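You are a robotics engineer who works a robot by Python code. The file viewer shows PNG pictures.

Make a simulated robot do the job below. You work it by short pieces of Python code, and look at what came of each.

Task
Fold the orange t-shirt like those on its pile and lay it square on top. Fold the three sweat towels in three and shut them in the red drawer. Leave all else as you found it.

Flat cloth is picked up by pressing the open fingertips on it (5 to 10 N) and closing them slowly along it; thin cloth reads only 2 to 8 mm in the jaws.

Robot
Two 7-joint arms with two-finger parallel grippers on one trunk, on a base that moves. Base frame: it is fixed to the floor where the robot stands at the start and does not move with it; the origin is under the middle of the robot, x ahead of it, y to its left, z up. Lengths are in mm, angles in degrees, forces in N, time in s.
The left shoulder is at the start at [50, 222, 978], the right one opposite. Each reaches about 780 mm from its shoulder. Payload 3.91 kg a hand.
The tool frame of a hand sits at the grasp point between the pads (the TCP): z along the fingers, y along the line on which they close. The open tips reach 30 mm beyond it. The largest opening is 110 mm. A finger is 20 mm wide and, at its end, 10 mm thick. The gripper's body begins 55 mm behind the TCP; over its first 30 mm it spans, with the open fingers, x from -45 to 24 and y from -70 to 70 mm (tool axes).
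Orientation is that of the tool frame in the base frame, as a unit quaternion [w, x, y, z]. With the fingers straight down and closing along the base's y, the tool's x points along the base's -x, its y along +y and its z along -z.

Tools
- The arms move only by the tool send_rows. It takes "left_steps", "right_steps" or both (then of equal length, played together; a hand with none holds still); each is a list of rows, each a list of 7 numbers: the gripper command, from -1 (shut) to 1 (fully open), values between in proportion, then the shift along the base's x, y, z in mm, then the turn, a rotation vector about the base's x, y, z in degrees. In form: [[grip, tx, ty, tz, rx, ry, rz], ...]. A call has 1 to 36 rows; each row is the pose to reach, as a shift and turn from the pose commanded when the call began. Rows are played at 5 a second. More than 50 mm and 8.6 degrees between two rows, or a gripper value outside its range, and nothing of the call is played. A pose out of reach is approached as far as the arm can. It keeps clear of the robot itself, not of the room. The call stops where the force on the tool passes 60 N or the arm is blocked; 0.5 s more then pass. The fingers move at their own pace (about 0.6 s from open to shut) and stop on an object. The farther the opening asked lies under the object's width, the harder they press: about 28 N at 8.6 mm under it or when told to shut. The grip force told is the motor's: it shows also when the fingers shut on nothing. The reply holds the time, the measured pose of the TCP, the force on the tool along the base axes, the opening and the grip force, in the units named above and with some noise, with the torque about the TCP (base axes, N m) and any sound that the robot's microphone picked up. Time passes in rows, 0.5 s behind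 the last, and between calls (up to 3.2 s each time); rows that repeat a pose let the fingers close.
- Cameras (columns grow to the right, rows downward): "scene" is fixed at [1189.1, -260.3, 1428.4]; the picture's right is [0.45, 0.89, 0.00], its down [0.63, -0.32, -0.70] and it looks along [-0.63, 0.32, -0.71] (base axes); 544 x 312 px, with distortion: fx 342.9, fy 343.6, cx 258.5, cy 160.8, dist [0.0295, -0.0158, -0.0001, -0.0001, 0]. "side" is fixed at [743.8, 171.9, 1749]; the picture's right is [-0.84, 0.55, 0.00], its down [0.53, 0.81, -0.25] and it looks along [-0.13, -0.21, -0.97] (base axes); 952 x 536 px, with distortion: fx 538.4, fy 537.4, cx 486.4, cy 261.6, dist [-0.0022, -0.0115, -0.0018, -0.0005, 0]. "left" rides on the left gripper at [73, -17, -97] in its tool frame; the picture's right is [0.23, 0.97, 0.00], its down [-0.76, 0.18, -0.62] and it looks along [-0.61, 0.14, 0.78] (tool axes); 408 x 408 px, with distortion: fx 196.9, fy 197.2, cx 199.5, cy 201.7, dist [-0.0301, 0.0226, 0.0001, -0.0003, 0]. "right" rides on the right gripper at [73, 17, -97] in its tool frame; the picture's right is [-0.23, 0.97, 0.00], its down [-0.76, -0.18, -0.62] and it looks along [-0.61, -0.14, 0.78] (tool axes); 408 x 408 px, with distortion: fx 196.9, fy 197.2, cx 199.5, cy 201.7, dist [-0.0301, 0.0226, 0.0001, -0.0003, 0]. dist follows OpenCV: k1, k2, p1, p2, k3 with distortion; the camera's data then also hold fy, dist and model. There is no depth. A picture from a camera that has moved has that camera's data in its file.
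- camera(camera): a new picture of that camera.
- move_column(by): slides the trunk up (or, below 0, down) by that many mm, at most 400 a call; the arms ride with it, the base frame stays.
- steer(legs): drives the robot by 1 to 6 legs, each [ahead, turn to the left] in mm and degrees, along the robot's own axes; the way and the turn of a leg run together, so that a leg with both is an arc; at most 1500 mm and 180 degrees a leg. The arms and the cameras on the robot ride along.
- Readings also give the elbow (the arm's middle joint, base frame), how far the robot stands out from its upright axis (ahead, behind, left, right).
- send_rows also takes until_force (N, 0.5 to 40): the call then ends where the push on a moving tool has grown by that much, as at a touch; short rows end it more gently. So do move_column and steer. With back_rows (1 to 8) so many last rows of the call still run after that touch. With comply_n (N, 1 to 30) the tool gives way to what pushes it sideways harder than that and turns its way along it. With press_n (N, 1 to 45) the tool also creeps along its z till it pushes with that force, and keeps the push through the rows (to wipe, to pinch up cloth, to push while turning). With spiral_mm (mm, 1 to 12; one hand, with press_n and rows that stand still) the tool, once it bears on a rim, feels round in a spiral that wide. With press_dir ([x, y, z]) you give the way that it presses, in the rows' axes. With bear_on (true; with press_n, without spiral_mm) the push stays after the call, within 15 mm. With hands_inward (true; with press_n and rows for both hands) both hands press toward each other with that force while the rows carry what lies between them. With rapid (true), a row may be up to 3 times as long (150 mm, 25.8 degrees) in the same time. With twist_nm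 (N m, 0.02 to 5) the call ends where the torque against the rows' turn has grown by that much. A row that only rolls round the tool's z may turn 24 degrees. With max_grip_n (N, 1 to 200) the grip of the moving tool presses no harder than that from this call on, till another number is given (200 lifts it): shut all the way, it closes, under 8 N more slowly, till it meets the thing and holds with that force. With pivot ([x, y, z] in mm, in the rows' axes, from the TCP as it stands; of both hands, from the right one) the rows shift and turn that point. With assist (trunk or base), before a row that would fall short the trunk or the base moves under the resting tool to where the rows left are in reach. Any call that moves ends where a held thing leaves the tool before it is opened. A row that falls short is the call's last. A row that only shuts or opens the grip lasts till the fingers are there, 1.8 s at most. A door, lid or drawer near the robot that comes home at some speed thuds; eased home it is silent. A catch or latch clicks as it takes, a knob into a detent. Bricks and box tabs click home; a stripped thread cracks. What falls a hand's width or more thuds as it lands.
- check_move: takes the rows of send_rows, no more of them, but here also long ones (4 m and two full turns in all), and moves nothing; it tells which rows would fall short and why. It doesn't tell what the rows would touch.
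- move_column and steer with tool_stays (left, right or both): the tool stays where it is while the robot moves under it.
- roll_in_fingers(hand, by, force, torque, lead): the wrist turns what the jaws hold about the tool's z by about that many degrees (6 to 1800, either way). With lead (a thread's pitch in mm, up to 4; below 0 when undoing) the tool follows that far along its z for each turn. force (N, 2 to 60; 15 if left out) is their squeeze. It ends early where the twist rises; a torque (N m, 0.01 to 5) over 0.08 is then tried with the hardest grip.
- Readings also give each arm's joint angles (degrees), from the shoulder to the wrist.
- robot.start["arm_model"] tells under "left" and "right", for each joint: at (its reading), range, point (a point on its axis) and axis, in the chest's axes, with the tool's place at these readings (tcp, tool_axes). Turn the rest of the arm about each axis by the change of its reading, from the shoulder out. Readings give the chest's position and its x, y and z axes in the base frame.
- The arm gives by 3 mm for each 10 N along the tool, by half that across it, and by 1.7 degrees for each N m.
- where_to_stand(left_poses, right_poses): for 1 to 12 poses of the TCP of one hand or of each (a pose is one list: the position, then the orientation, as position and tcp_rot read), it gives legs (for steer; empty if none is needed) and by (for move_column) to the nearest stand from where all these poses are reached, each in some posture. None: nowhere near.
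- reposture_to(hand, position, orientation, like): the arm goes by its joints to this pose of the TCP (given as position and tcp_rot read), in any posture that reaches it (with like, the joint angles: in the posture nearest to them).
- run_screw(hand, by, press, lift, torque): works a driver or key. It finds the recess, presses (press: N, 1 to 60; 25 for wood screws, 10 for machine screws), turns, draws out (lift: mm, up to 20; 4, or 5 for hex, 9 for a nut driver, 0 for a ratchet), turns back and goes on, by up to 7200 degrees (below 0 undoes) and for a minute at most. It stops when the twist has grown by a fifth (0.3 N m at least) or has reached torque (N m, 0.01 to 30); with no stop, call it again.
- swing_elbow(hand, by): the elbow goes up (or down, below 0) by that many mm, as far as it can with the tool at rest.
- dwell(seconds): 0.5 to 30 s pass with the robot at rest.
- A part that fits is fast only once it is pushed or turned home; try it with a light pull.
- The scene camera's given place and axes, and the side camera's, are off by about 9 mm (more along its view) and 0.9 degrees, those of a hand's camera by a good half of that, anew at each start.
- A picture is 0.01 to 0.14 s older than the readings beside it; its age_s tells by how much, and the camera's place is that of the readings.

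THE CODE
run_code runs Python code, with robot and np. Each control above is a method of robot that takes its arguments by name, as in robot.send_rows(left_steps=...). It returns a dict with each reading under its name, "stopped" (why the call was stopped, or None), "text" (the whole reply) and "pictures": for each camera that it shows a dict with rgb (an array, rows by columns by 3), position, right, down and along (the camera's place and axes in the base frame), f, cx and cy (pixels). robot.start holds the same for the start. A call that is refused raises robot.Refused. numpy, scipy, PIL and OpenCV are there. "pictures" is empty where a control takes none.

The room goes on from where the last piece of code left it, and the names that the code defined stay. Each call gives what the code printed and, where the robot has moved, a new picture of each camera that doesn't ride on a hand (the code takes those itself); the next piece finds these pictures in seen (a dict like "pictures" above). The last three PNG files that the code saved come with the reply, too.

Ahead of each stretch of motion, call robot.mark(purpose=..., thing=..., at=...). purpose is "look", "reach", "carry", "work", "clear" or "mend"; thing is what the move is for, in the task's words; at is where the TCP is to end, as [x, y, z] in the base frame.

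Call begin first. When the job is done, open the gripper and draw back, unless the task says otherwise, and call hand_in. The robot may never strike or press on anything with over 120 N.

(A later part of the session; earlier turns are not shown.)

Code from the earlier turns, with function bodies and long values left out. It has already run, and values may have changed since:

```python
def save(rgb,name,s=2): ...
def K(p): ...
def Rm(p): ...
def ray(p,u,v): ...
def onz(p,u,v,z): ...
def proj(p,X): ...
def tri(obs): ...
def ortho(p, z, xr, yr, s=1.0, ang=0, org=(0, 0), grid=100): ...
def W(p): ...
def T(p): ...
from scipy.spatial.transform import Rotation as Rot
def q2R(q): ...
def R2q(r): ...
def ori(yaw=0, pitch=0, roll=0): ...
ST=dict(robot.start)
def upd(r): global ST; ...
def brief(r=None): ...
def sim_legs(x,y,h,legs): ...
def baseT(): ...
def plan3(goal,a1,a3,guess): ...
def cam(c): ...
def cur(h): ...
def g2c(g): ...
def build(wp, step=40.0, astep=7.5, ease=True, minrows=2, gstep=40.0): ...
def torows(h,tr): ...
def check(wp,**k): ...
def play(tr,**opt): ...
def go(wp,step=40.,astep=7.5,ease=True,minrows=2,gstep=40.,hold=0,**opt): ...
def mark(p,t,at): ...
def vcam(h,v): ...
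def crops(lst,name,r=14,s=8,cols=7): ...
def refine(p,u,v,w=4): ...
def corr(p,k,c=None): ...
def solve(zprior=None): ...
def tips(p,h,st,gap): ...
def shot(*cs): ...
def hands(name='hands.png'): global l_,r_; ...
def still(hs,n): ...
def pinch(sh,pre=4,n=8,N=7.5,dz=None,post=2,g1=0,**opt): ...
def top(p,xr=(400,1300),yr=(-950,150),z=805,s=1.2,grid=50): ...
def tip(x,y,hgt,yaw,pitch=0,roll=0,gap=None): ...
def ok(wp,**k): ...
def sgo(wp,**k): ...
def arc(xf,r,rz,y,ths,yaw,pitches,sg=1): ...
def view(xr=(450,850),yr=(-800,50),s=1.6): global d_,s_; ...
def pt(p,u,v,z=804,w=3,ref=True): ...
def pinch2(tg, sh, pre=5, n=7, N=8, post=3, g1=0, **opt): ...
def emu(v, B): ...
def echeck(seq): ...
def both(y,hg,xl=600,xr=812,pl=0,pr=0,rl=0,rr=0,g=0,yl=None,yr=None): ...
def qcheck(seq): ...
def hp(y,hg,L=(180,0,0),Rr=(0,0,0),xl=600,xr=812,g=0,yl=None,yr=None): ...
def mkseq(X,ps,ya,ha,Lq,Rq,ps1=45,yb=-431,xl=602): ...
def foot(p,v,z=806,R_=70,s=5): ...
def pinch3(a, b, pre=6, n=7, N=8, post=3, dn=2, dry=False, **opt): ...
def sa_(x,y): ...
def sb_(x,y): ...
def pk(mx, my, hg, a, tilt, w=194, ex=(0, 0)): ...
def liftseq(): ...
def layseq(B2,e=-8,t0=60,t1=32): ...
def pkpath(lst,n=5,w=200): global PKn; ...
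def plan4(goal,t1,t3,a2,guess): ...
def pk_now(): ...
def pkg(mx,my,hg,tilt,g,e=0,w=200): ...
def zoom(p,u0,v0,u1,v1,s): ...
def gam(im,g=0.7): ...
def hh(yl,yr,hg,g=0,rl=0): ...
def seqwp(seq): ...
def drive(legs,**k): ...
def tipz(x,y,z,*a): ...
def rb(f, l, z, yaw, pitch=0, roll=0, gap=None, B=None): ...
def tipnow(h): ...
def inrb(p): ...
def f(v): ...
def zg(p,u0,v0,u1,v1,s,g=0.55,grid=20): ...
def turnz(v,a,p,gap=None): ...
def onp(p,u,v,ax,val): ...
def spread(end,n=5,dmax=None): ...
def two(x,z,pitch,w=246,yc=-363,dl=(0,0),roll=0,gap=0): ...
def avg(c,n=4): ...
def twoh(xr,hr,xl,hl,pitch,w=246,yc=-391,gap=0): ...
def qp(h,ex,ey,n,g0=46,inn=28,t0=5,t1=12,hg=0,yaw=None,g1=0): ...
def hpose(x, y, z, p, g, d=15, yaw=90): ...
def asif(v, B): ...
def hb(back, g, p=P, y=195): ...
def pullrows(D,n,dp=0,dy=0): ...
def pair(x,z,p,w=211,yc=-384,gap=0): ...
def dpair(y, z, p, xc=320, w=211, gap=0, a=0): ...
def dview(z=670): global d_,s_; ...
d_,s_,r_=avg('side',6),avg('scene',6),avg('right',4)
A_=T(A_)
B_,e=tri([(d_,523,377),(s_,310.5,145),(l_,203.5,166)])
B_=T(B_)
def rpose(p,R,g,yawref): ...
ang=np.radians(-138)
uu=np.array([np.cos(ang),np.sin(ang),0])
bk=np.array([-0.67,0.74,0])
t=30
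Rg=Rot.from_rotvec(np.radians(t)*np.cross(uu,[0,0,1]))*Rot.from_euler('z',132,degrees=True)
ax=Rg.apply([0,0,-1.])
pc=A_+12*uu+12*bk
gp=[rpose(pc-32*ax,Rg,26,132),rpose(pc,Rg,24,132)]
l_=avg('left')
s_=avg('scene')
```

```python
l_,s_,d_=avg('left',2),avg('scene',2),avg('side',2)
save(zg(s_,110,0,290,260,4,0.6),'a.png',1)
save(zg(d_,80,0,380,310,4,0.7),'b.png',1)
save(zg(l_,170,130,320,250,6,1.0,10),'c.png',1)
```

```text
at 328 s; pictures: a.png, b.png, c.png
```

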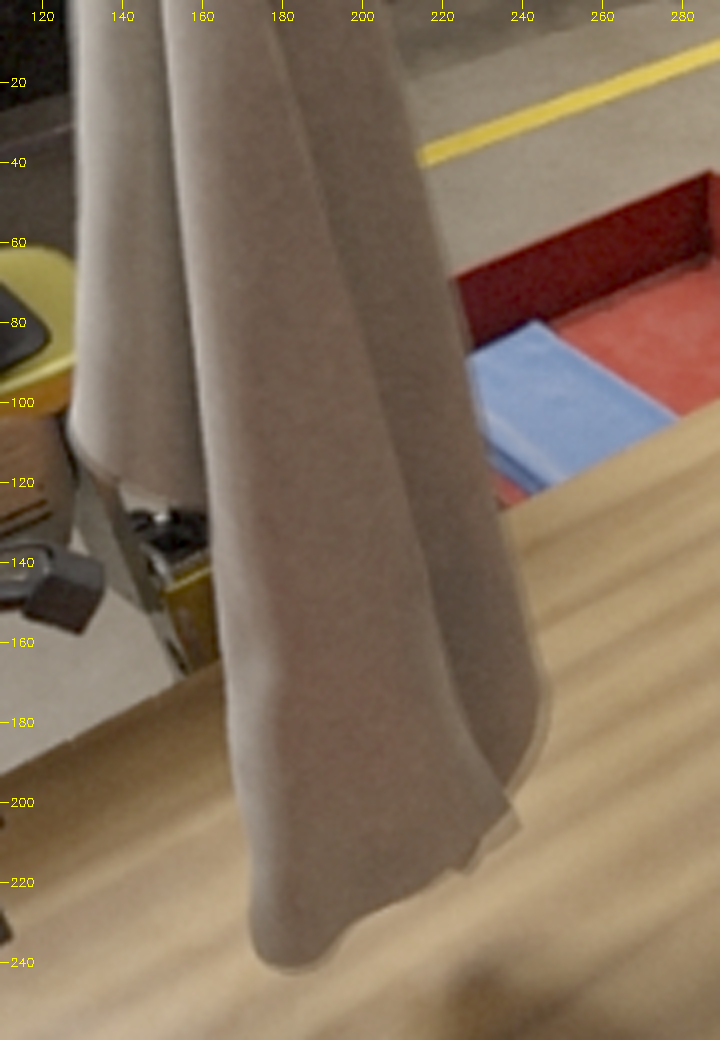

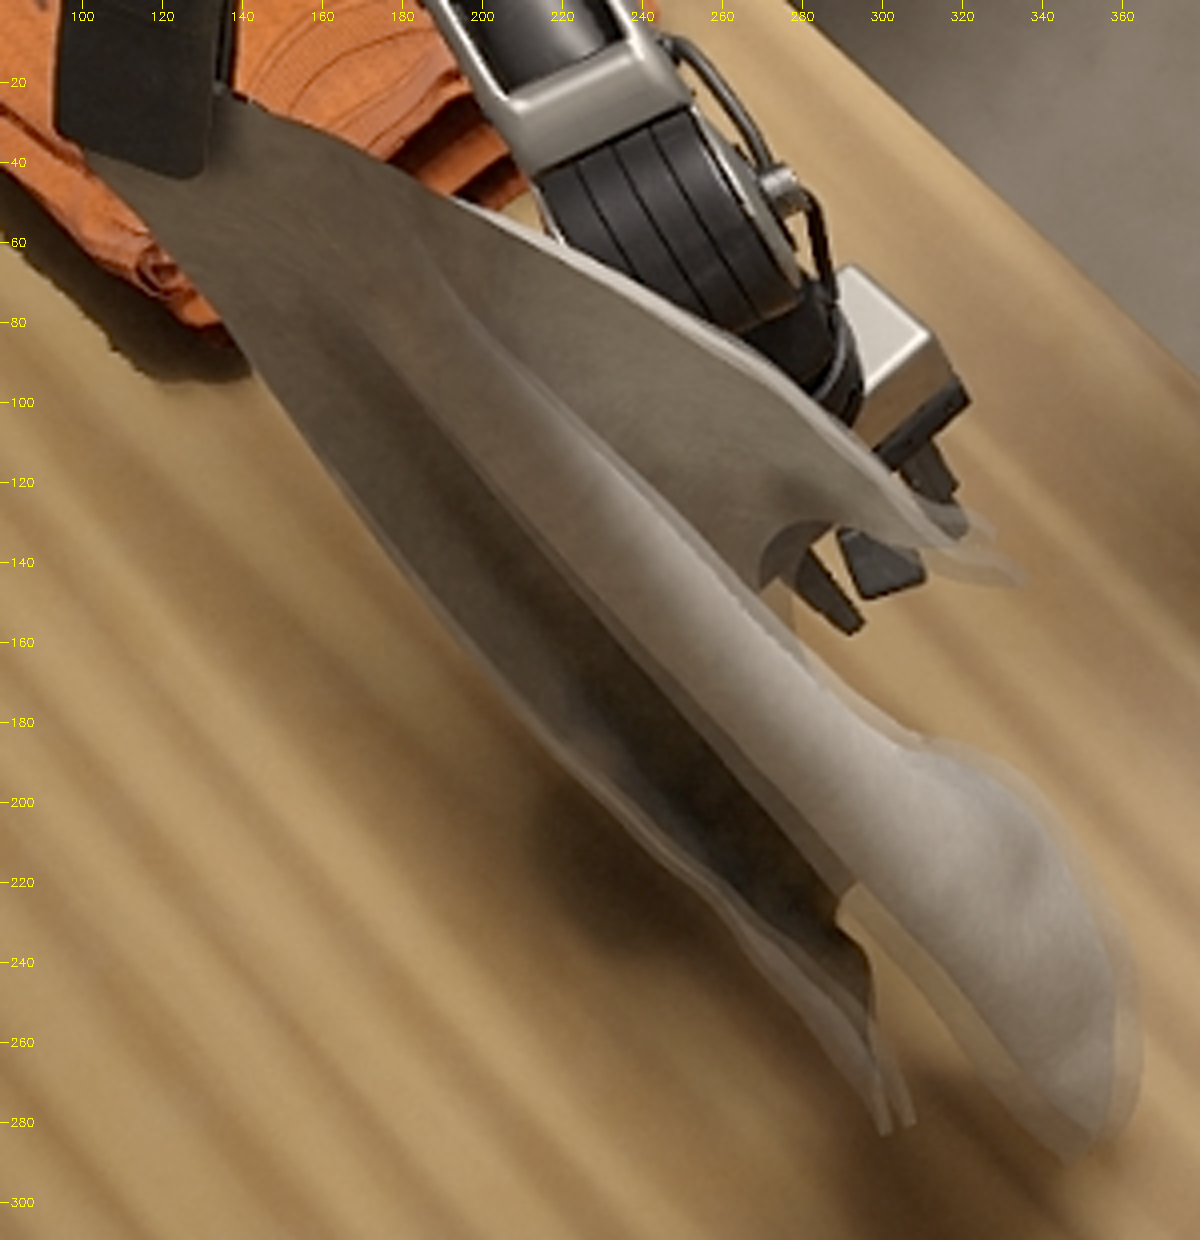

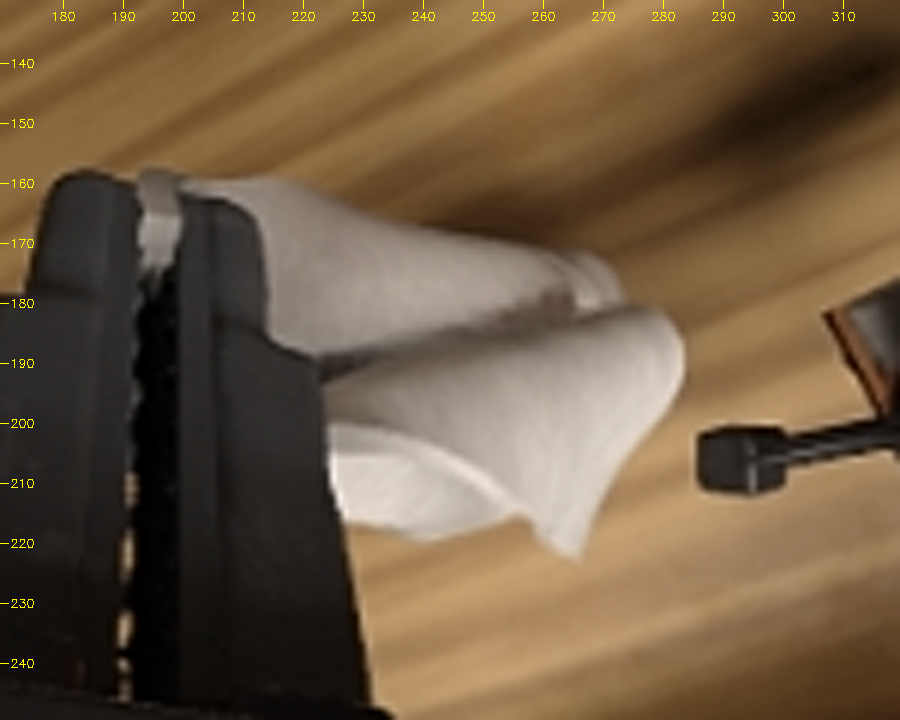

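```python
l_,s_,d_=shot('left','scene','side')
save(np.hstack([zg(d_,220,60,380,220,5,0.7,10),zg(l_,200,140,300,240,8,1.0,10)]),'a.png',1)
def twoY(x,z,p,yl=270,w=272,yc=-370,rl=0):
    return {'left':tipz(x,yc+w/2,z,yl,p,rl,0)}
first=[(None,{'left':tipz(740,-320,1430,200,42,0,0)}),(None,{'left':tipz(720,-320,1430,265,40,-15,0)})]
for yl in (270,255):
    for pe in (0,15,30):
        print('==',yl,pe)
        echeck(first+[(None,twoY(*v,yl=yl)) for v in [(660,1350,15),(560,1310,0),(700,1175,8),(880,975,20),(810,900,15),(750,860,pe),(715,815,pe)]])
```

```text
== 270 0
every row is in reach
== 270 15
every row is in reach
== 270 30
every row is in reach
== 255 0
every row is in reach
== 255 15
every row is in reach
== 255 30
every row is in reach
at 332 s; pictures: scene, side, a.png
```

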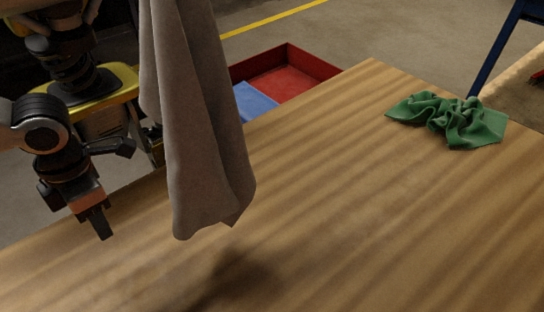

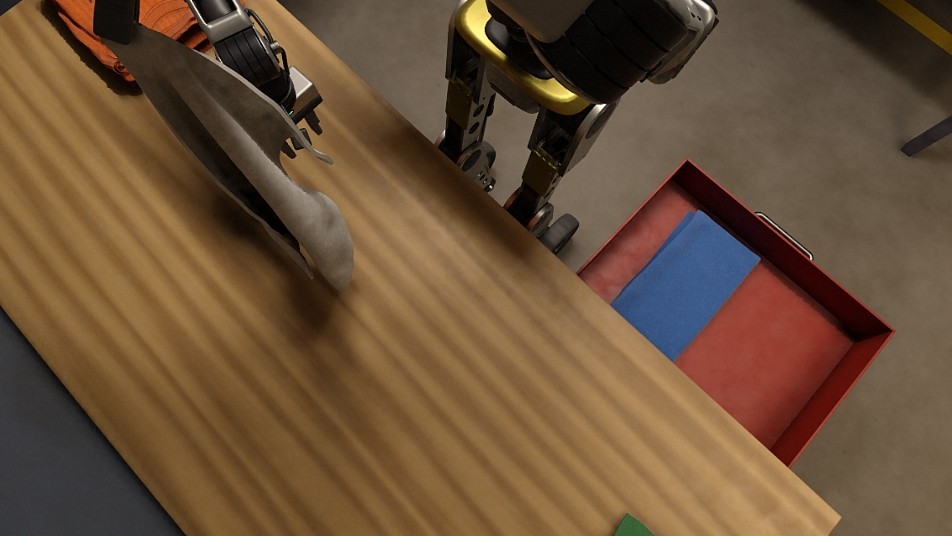

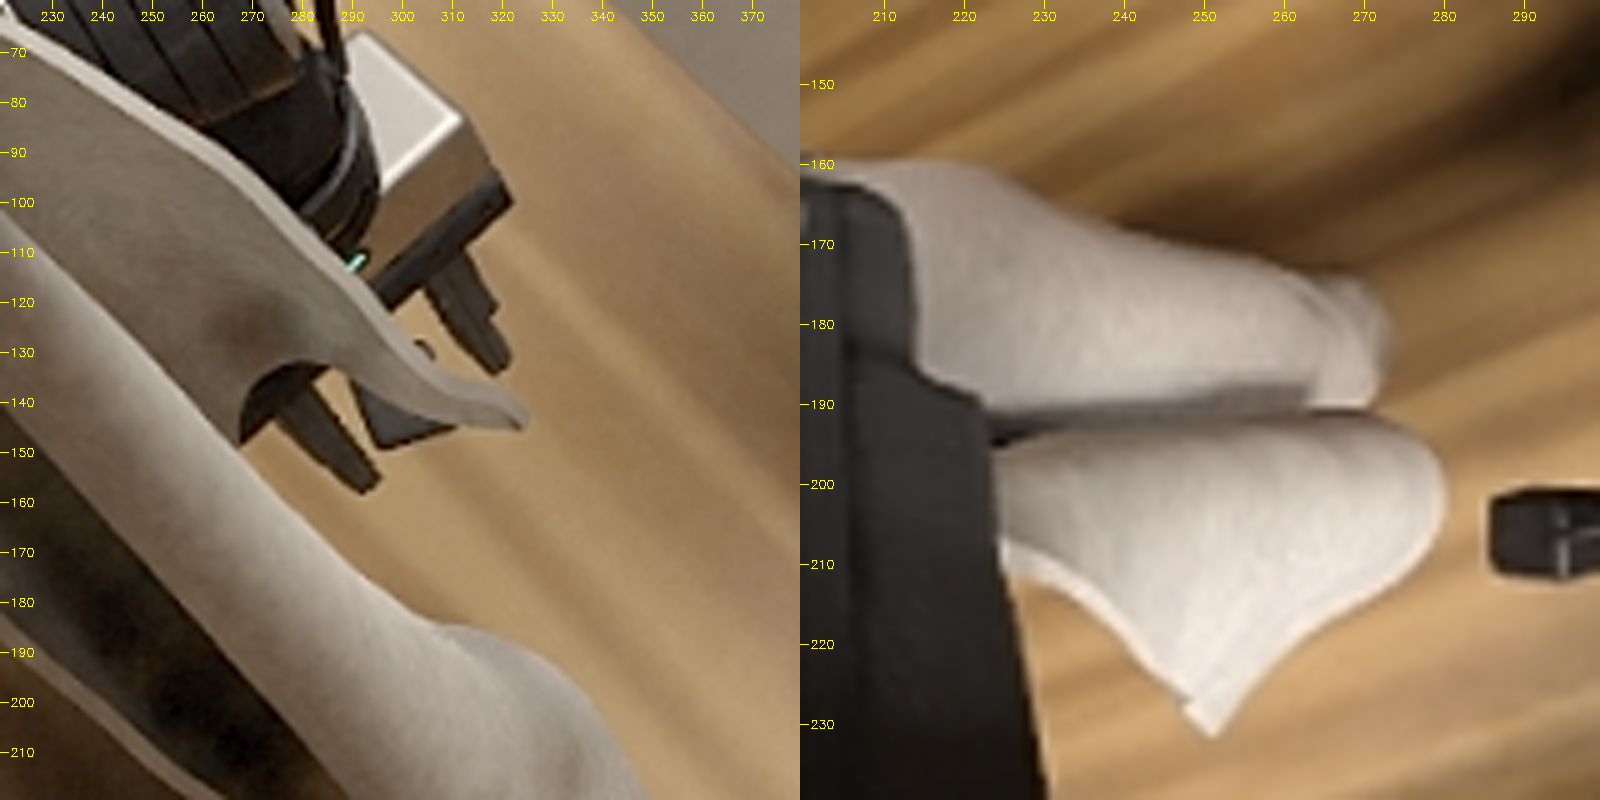

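```python
X,e=tri([(d_,324,143),(l_,251,231)]);print(T(X),e,T(X)-tipnow('left'))
wl=[tipz(755,-330,1432,178,42,0,0),tipz(745,-318,1434,220,41,-4,0),tipz(735,-305,1436,262,40,-8,0)]
wr=[[675,-540,1040,-90,0,27,40],[680,-560,1120,-90,0,54,34],[685,-520,1185,-90,0,80,28]]
mark('reach','white sweat towel',wr[-1])
sgo({'left':wl,'right':wr},astep=6)
upd(robot.dwell(seconds=3))
hands()
```

```text
[ 684.8 -320.6 1186.2] [1.4, 1.4] [ -80.2   19.7 -243.6]
24 rows: every row is in reach
t=337.8 stopped=None
 left: T=[ 716.1 -302.4 1458.9] F=[ 0.1 -0.9 -2. ] gap=2.6 gf=26.4 q=[136, 19, -77, 79, -84, 101, 148] elb=[ 527.  -52. 1442.]
 right: T=[ 684.9 -520.2 1184.8] F=[-0.3 -2.1  1.5] gap=29.6 gf=0.0 q=[85, 75, -86, 110, -14, 54, -84] elb=[ 440. -860. 1223.]
 base T=[ 285.4 -356.7] hd=1.1 chest z=1230.9 out=[460.0, 290.0, 370.0, 570.0]
at 341 s; pictures: scene, side, hands.png
```

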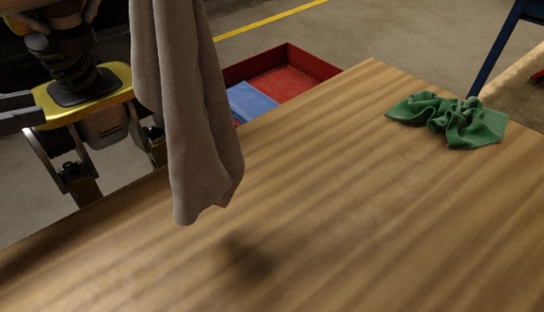

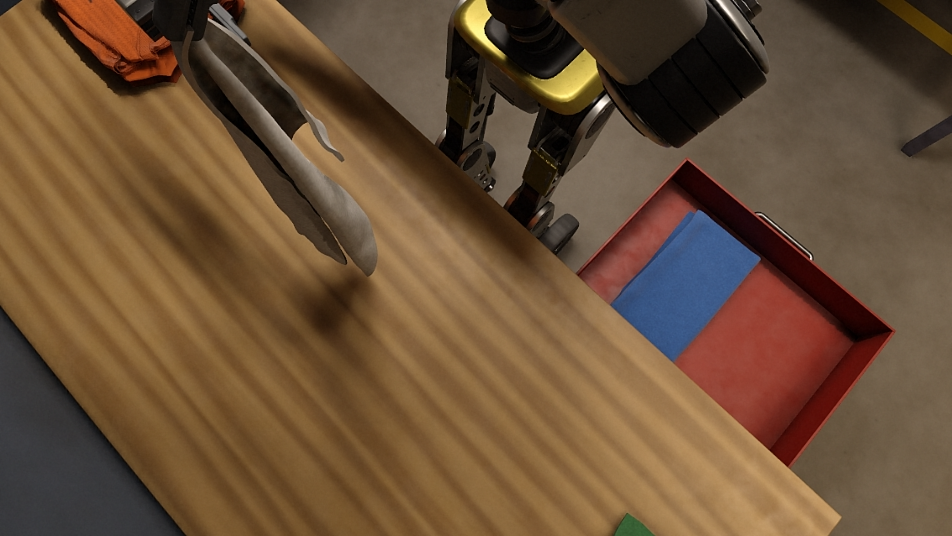

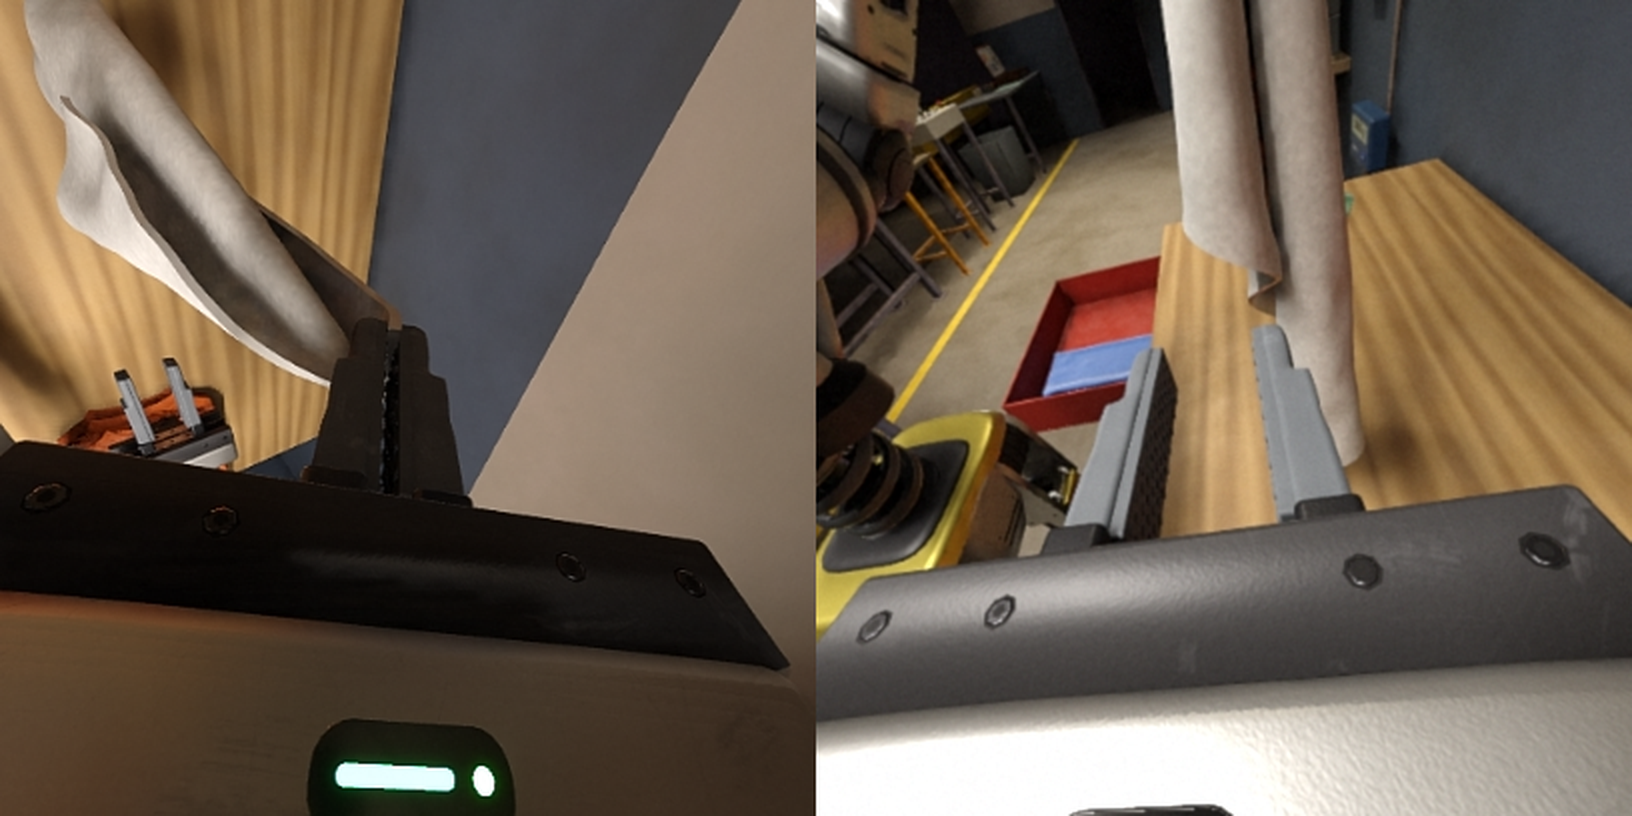

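```python
upd(robot.dwell(seconds=3))
l_,r_,s_,d_=shot('left','right','scene','side')
save(np.hstack([zg(d_,160,0,390,290,3,0.7),zg(l_,0,0,210,218,4,0.8)[:870]]),'a.png',1)
save(np.hstack([zg(r_,160,0,290,180,5,0.7,10),zg(s_,110,0,260,180,5,0.6,10)]),'b.png',1)
```

```text
at 344 s; pictures: scene, side, a.png, b.png
```

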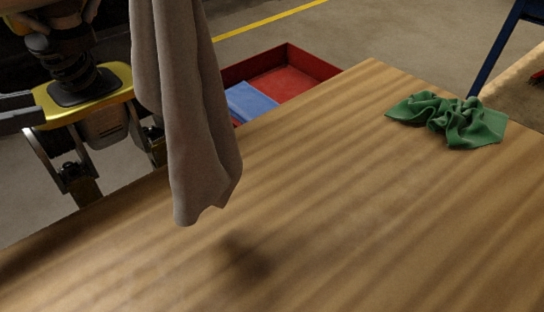

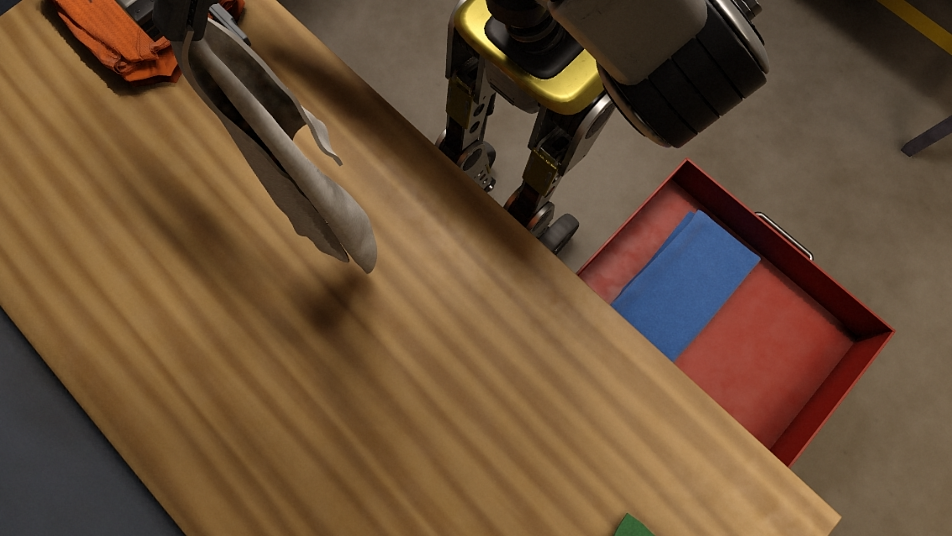

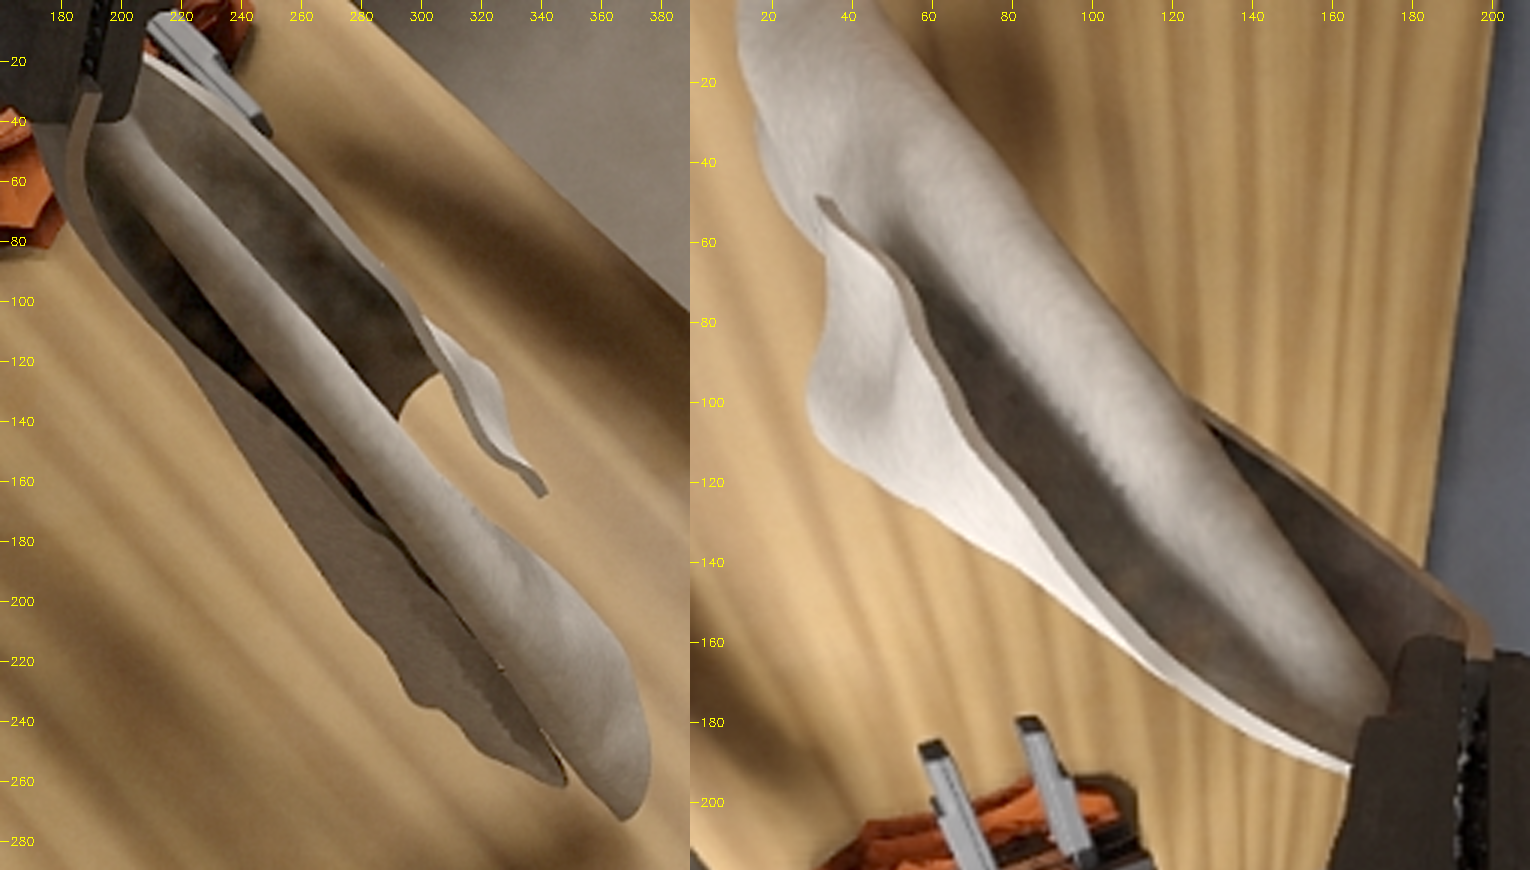

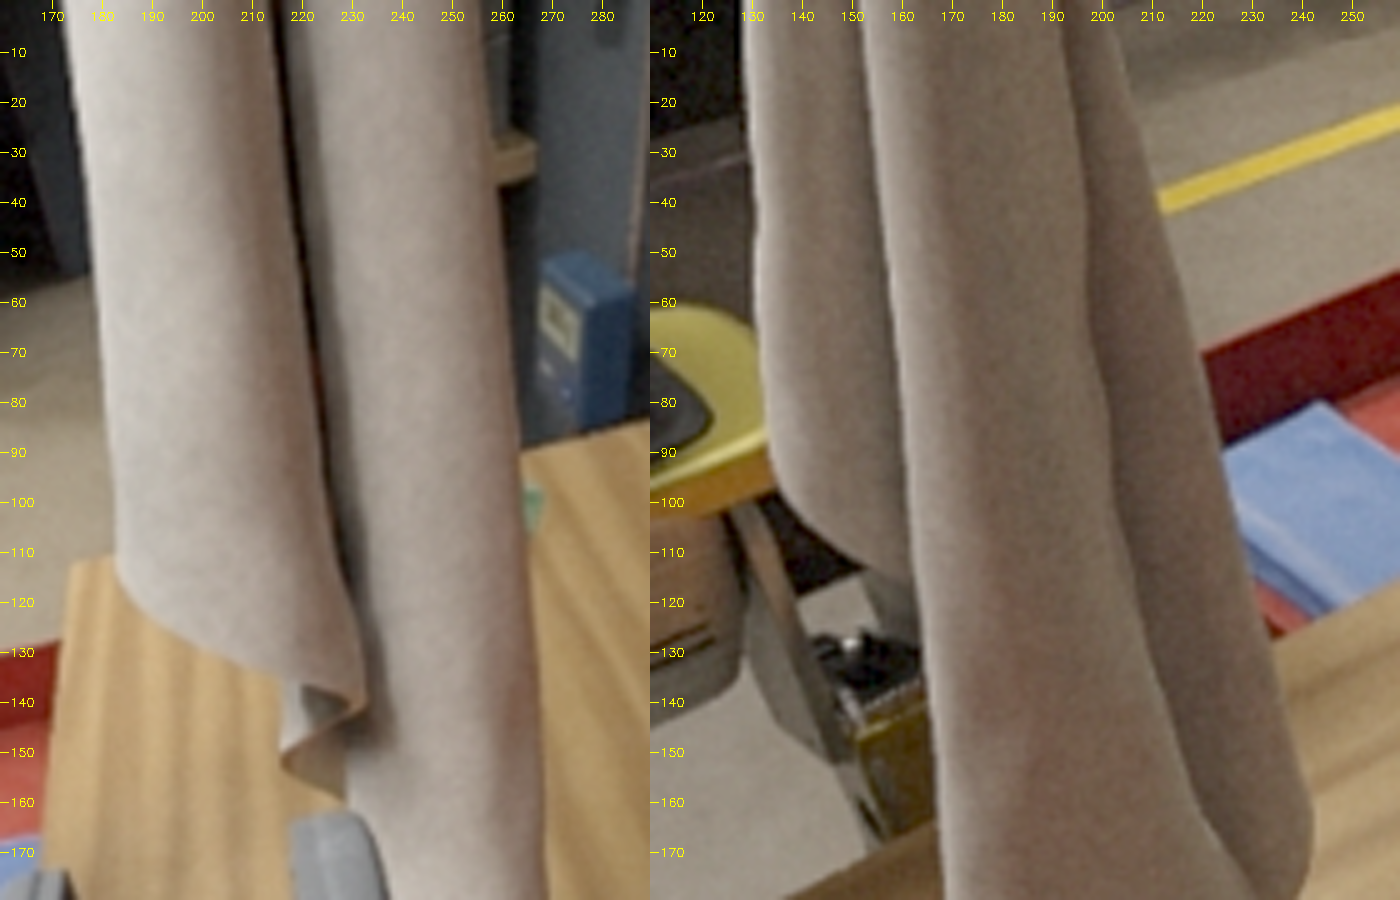

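```python
def match(pa,ua,pb,curve):
    # point of picture a against a polyline in picture b
    c=np.array(curve,float);t=np.linspace(0,len(c)-1,200);P=np.c_[np.interp(t,range(len(c)),c[:,0]),np.interp(t,range(len(c)),c[:,1])]
    res=[tri([(pa,*ua),(pb,*q)]) for q in P];i=int(np.argmin([r[1][0] for r in res]));return np.round(T(res[i][0])),res[i][1]
X,e=tri([(d_,340.5,164),(l_,33,49)]);print('B',np.round(T(X)),e)
cl=[(33,49),(38,56),(50,67),(55,77),(60,93),(70,110),(80,122),(100,148),(120,169),(145,184),(165,192)]
for uv in [(333,156),(322,148),(310,127),(300,107),(288,90),(270,68),(240,39),(210,20)]: print(uv,match(d_,uv,l_,cl))
print('lobe',match(d_,(326,126),l_,[(33,63),(34,80),(29,100),(33,110),(45,118)]))
print('lobe2',[np.round(T(tri([(r_,*a),(s_,*b)])[0])) for a,b in (((200,128),(136,99)),((231,142),(155,114)))])
```

```text
B [ 690. -284. 1192.] [1.1, 1.1]
(333, 156) (array([ 693., -289., 1208.]), [0.0, 0.0])
(322, 148) (array([ 696., -297., 1223.]), [0.0, 0.0])
(310, 127) (array([ 693., -306., 1251.]), [0.1, 0.1])
(300, 107) (array([ 691., -307., 1285.]), [0.1, 0.1])
(288, 90) (array([ 691., -310., 1312.]), [0.1, 0.1])
(270, 68) (array([ 693., -314., 1343.]), [0.1, 0.1])
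(240, 39) (array([ 699., -322., 1378.]), [0.2, 0.2])
(210, 20) (array([ 709., -325., 1406.]), [0.1, 0.1])
lobe (array([ 668., -346., 1168.]), [0.0, 0.0])
lobe2 [array([ 689., -379., 1150.]), array([ 720., -372., 1127.])]
at 344 s; pictures: none, as the robot has not moved
```

```python
def moved(p,h,v):
    # the hand camera's data as they would be at pose v
    R1=q2R(ST[h+'_tcp_rot']);p1=np.array(ST[h+'_position']);R2=ori(*v[3:6]);D=R2*R1.inv();q=dict(p)
    q['position']=W(v[:3])+D.apply(np.array(p['position'])-p1)
    for k in ('right','down','along'): q[k]=D.apply(p[k])
    return q
lo=moved(l_,'left',[745,-340.3,1452.1,135,42,0])
for uv,z in (((251,231),1186),((260,218),1178),((275,210),1168),((280,200),1160),((270,191),1150)): print(uv,np.round(onp(lo,*uv,2,z)-[765,-340,1430]))
```

```text
(251, 231) [ -81.   18. -244.]
(260, 218) [ -66.   -6. -252.]
(275, 210) [ -63.  -37. -262.]
(280, 200) [ -50.  -53. -270.]
(270, 191) [ -26.  -43. -280.]
at 344 s; pictures: none, as the robot has not moved
```

```python
def tilt(p,t,phi,yaw0,g=0,ref=None):
    # pose with pitch t and yaw yaw0, turned rigidly about the vertical by phi
    R=Rot.from_euler('z',phi,degrees=True)*Rot.from_euler('y',-t,degrees=True)*Rot.from_euler('z',yaw0,degrees=True)
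    return rpose(p,R,g,yaw0+phi if ref is None else ref)
import io,contextlib
def q1(seq):
    with contextlib.redirect_stdout(io.StringIO()): r=echeck(seq)
    t=r['text'];return 'ok' if 'every row' in t else t.split('(row')[1][:70]
Bx,By,_=baseT()
for (f,l,z) in ((520,60,1420),(480,120,1420),(500,60,1380),(450,60,1400)):
  for t in (40,55,70):
    print((f,l,z),t,[ (phi,q1([(None,{'left':tilt([Bx+f,By+l,z],t,phi,150)})])[:44]) for phi in (35,50,65)])
```

```text
(520, 60, 1420) 40 [(35, 'ok'), (50, " 1: the arm would meet the robot's body; sho"), (65, ' 1: joint 6 at its end (1 is at the shoulder')]
(520, 60, 1420) 55 [(35, 'ok'), (50, 'ok'), (65, " 1: the arm would meet the robot's body; sho")]
(520, 60, 1420) 70 [(35, 'ok'), (50, 'ok'), (65, " 1: the arm would meet the robot's body; sho")]
(480, 120, 1420) 40 [(35, 'ok'), (50, 'ok'), (65, " 1: the arm would meet the robot's body; sho")]
(480, 120, 1420) 55 [(35, 'ok'), (50, 'ok'), (65, " 1: the arm would meet the robot's body; sho")]
(480, 120, 1420) 70 [(35, 'ok'), (50, 'ok'), (65, " 1: the arm would meet the robot's body; sho")]
(500, 60, 1380) 40 [(35, 'ok'), (50, 'ok'), (65, " 1: the arm would meet the robot's body; sho")]
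(500, 60, 1380) 55 [(35, 'ok'), (50, 'ok'), (65, " 1: the arm would meet the robot's body; sho")]
(500, 60, 1380) 70 [(35, 'ok'), (50, 'ok'), (65, " 1: the arm would meet the robot's body; sho")]
(450, 60, 1400) 40 [(35, 'ok'), (50, 'ok'), (65, " 1: the arm would meet the robot's body; sho")]
(450, 60, 1400) 55 [(35, 'ok'), (50, " 1: the arm would meet the robot's body; sho"), (65, " 1: the arm would meet the robot's body; sho")]
(450, 60, 1400) 70 [(35, 'ok'), (50, " 1: the arm would meet the robot's body; sho"), (65, " 1: the arm would meet the robot's body; sho")]
at 344 s; pictures: scene, side
```

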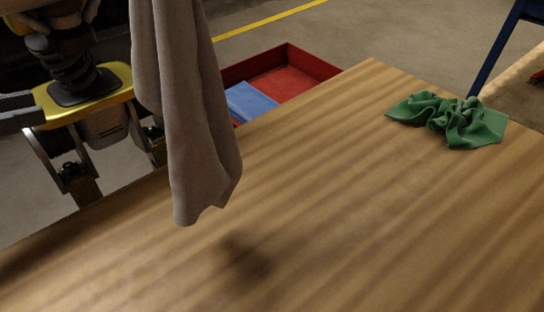

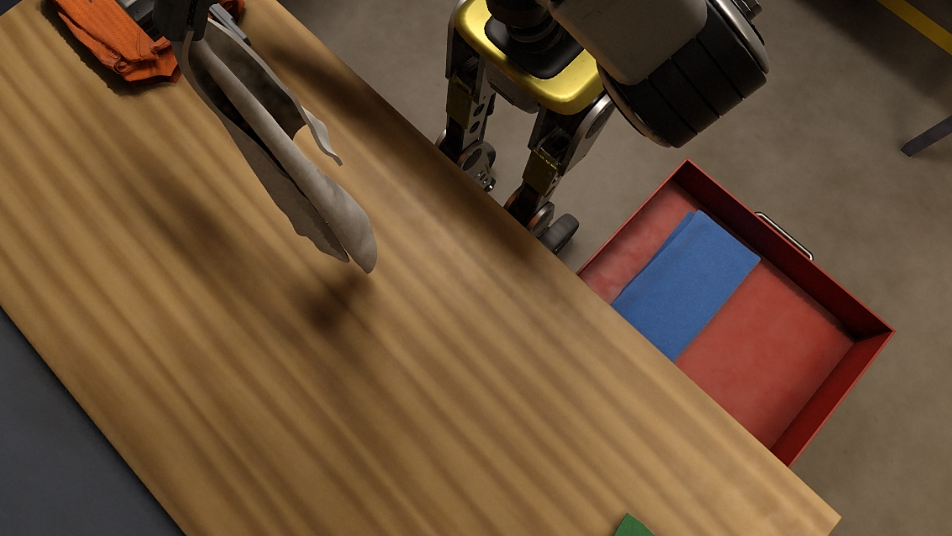

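```python
def rside(p,chi,t=70,g=26):
    R=Rot.from_euler('z',chi-90,degrees=True)*Rot.from_euler('x',t,degrees=True)*Rot.from_euler('z',-90,degrees=True)
    return rpose(p,R,g,-90+(chi-90)*0.9)
for f,l in ((400,0),(430,0),(480,0),(430,40),(480,40)):
    print(f,l,[(chi,q1([(None,{'right':rside([Bx+390,By-110,1190],50)}),(None,{'right':rside([Bx+f,By+l,1185],chi)})])[:40]) for chi in (15,0,-15)])
for f,l,z,t in ((560,60,1400,50),(580,80,1400,55),(600,80,1400,60),(560,100,1410,48)):
    print(f,l,z,t,[(phi,q1([(None,{'left':tilt([Bx+f,By+l,z],t,phi,140)})])[:40]) for phi in (45,55,60)])
```

```text
400 0 [(15, ' 1: joint 4 at its end (1 is at the shou'), (0, ' 1: joint 4 at its end (1 is at the shou'), (-15, ' 1: joint 4 at its end (1 is at the shou')]
430 0 [(15, ' 1: joint 4 at its end (1 is at the shou'), (0, ' 1: joint 4 at its end (1 is at the shou'), (-15, ' 1: joint 4 at its end (1 is at the shou')]
480 0 [(15, ' 1: joint 4 at its end (1 is at the shou'), (0, ' 1: joint 4 at its end (1 is at the shou'), (-15, ' 1: joint 4 at its end (1 is at the shou')]
430 40 [(15, ' 1: joint 4 at its end (1 is at the shou'), (0, ' 1: joint 4 at its end (1 is at the shou'), (-15, ' 1: joint 4 at its end (1 is at the shou')]
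480 40 [(15, ' 1: joint 4 at its end (1 is at the shou'), (0, ' 1: joint 4 at its end (1 is at the shou'), (-15, ' 1: joint 4 at its end (1 is at the shou')]
560 60 1400 50 [(45, 'ok'), (55, " 1: the arm would meet the robot's body;"), (60, " 1: the arm would meet the robot's body;")]
580 80 1400 55 [(45, 'ok'), (55, " 1: the arm would meet the robot's body;"), (60, " 1: the arm would meet the robot's body;")]
600 80 1400 60 [(45, 'ok'), (55, " 1: the arm would meet the robot's body;"), (60, " 1: the arm would meet the robot's body;")]
560 100 1410 48 [(45, 'ok'), (55, " 1: the arm would meet the robot's body;"), (60, ' 1: joint 6 at its end (1 is at the shou')]
at 344 s; pictures: scene, side
```

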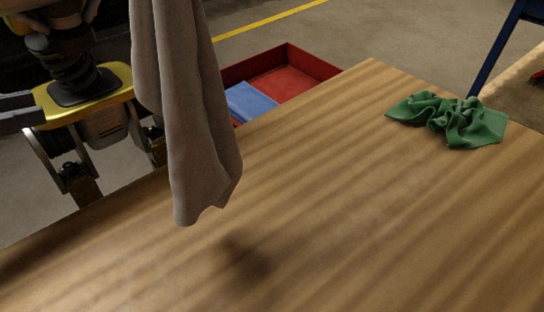

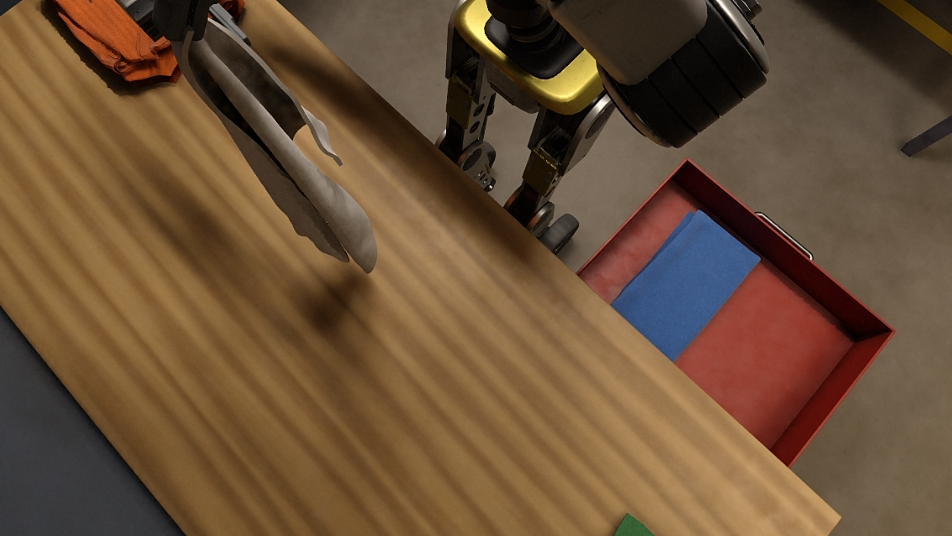

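```python
for f,l in ((440,20),(470,20),(530,20)):
    print(f,l,[(chi,q1([(None,{'right':rside([Bx+470,By-110,1190],55)}),(None,{'right':rside([Bx+f,By+l,1175],chi)})])[:40]) for chi in (15,0,-15)])
p0=tipnow('left');p1=np.array([Bx+585,By+85,1410])
wl=[tilt(p0+(p1-p0)*k,41+(54-41)*k,-12+(48+12)*k,272+(140-272)*k) for k in np.linspace(0,1,7)[1:]]
print(np.round(cur('left')),np.round(wl))
wr=[rside([Bx+f,By+l,z],chi,t) for f,l,z,chi,t in ((425,-140,1182,80,78),(445,-135,1182,66,76),(455,-115,1182,52,74),(458,-85,1182,38,72),(458,-45,1182,24,70),(455,5,1182,10,70))]
print(np.round(cur('right')),np.round(wr))
check({'left':wl,'right':wr},astep=6)
```

```text
440 20 [(15, 'ok'), (0, 'ok'), (-15, 'ok')]
470 20 [(15, 'ok'), (0, 'ok'), (-15, 'ok')]
530 20 [(15, 'ok'), (0, 'ok'), (-15, 'ok')]
[ 716. -302. 1459.  262.   40.   -8.    0.] [[ 738. -299. 1453.  247.   43.   -2.    0.]
 [ 759. -297. 1448.  239.   45.    8.    0.]
 [ 782. -295. 1443.  232.   45.   19.    0.]
 [ 805. -294. 1438.  223.   42.   29.    0.]
 [ 829. -292. 1433.  214.   38.   38.    0.]
 [ 854. -290. 1428.  202.   33.   46.    0.]]
[ 685. -520. 1185.  -90.    0.   80.   28.] [[ 705. -526. 1188.  -92.   10.   78.   26.]
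 [ 719. -518. 1189.  -96.   23.   75.   26.]
 [ 723. -494. 1190. -102.   36.   70.   26.]
 [ 721. -459. 1191. -112.   49.   62.   26.]
 [ 718. -413. 1192. -128.   59.   48.   26.]
 [ 713. -357. 1192. -153.   68.   26.   26.]]
19 rows: every row is in reach
at 344 s; pictures: scene, side
```

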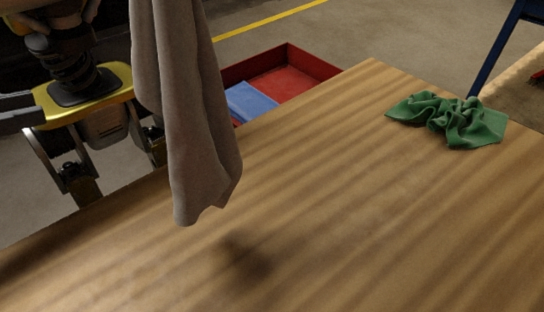

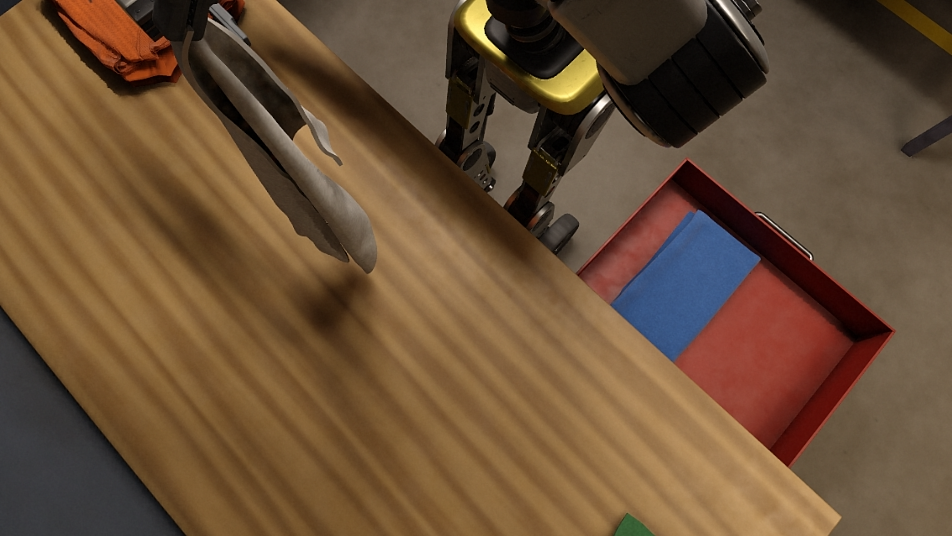

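```python
mark('mend','white sweat towel',wr[-1])
go({'left':wl,'right':wr},astep=5)
upd(robot.dwell(seconds=4))
hands()
```

```text
t=350.3 stopped=None
 left: T=[ 851.9 -289.6 1428. ] F=[ 0.2  2.5 -1.7] gap=2.6 gf=25.7 q=[130, -20, -106, 17, -106, 104, 28] elb=[ 549. -250. 1399.]
 right: T=[ 712.5 -356.6 1192.6] F=[ 0.6 -0.6 -0.8] gap=26.6 gf=0.1 q=[103, 21, -94, 132, -149, 97, 100] elb=[ 619. -663. 1291.]
 base T=[ 285.4 -356.7] hd=1.1 chest z=1228.0 out=[590.0, 290.0, 290.0, 370.0]
at 355 s; pictures: scene, side, hands.png
```

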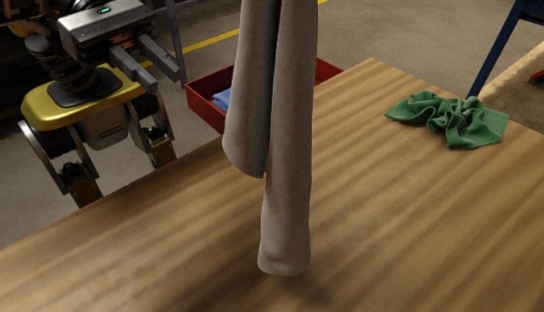

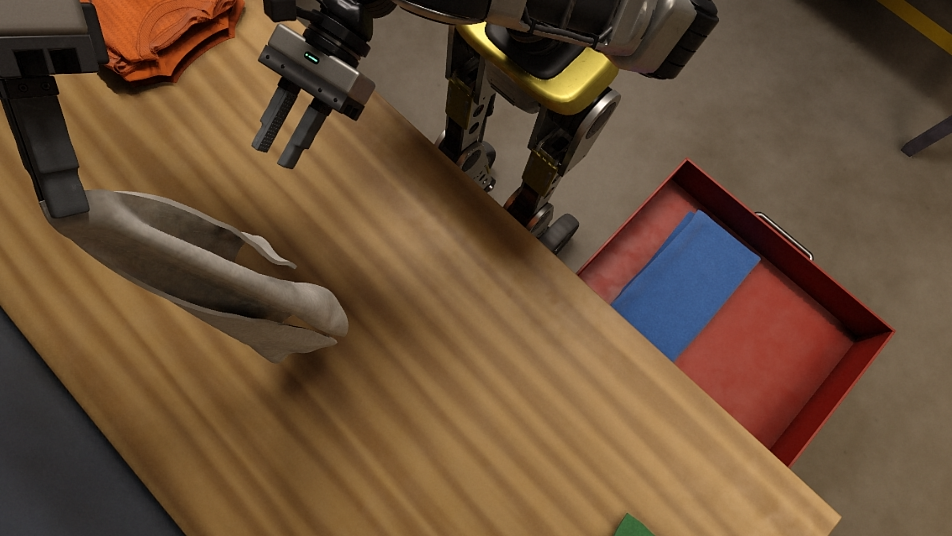

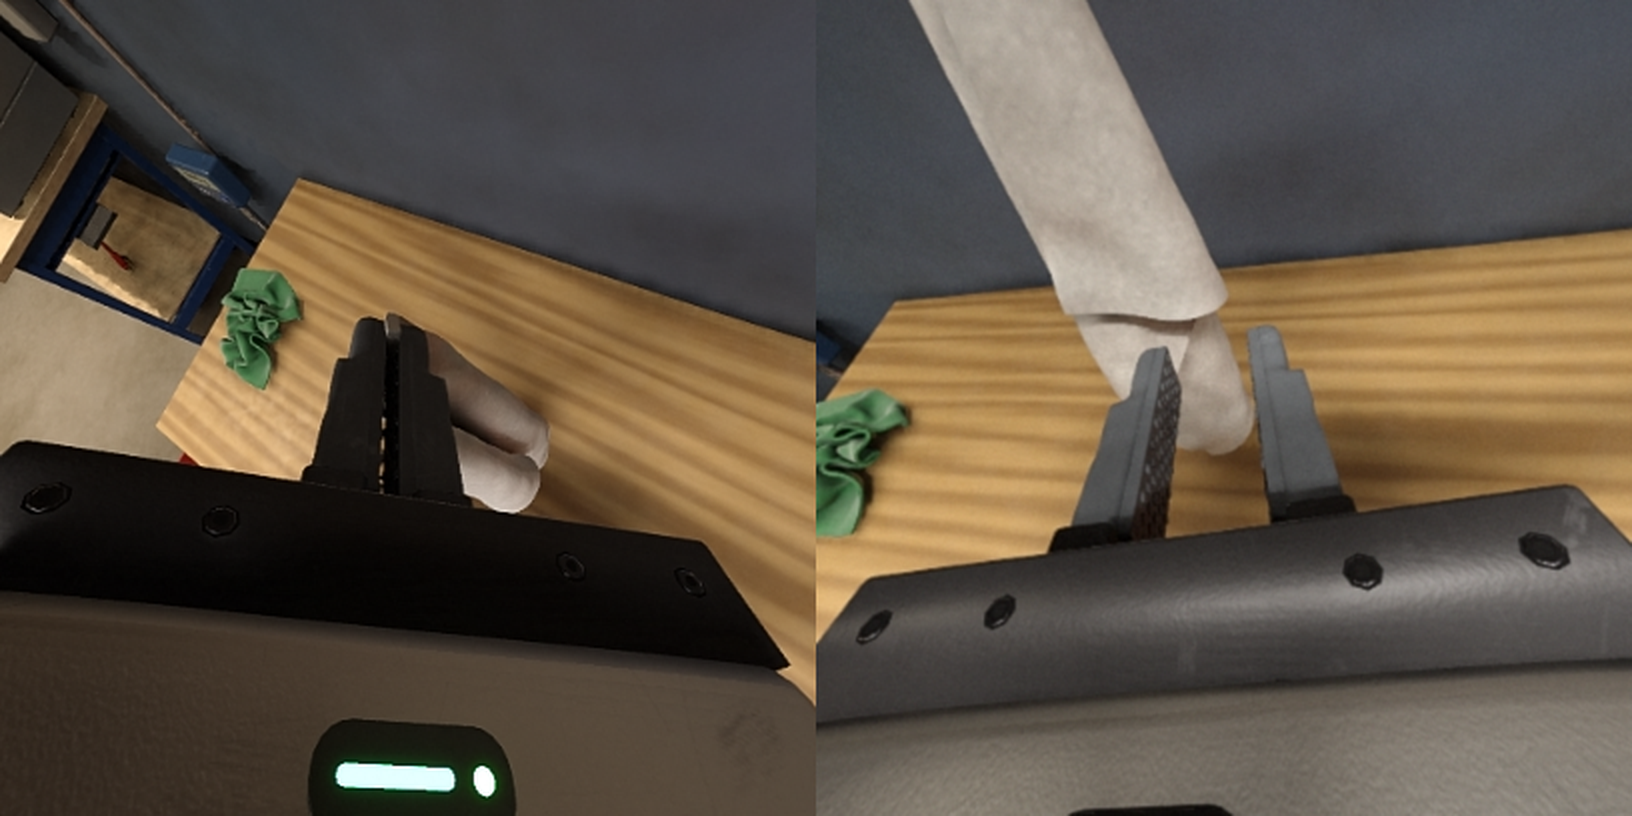

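```python
l_,r_,s_,d_=shot('left','right','scene','side')
save(zg(d_,30,170,370,380,4,0.7),'a.png',1)
save(np.hstack([zg(r_,60,40,240,240,5,0.8,10),zg(s_,200,0,330,200,5,0.6,10)]),'b.png',1)
```

```text
at 356 s; pictures: a.png, b.png
```

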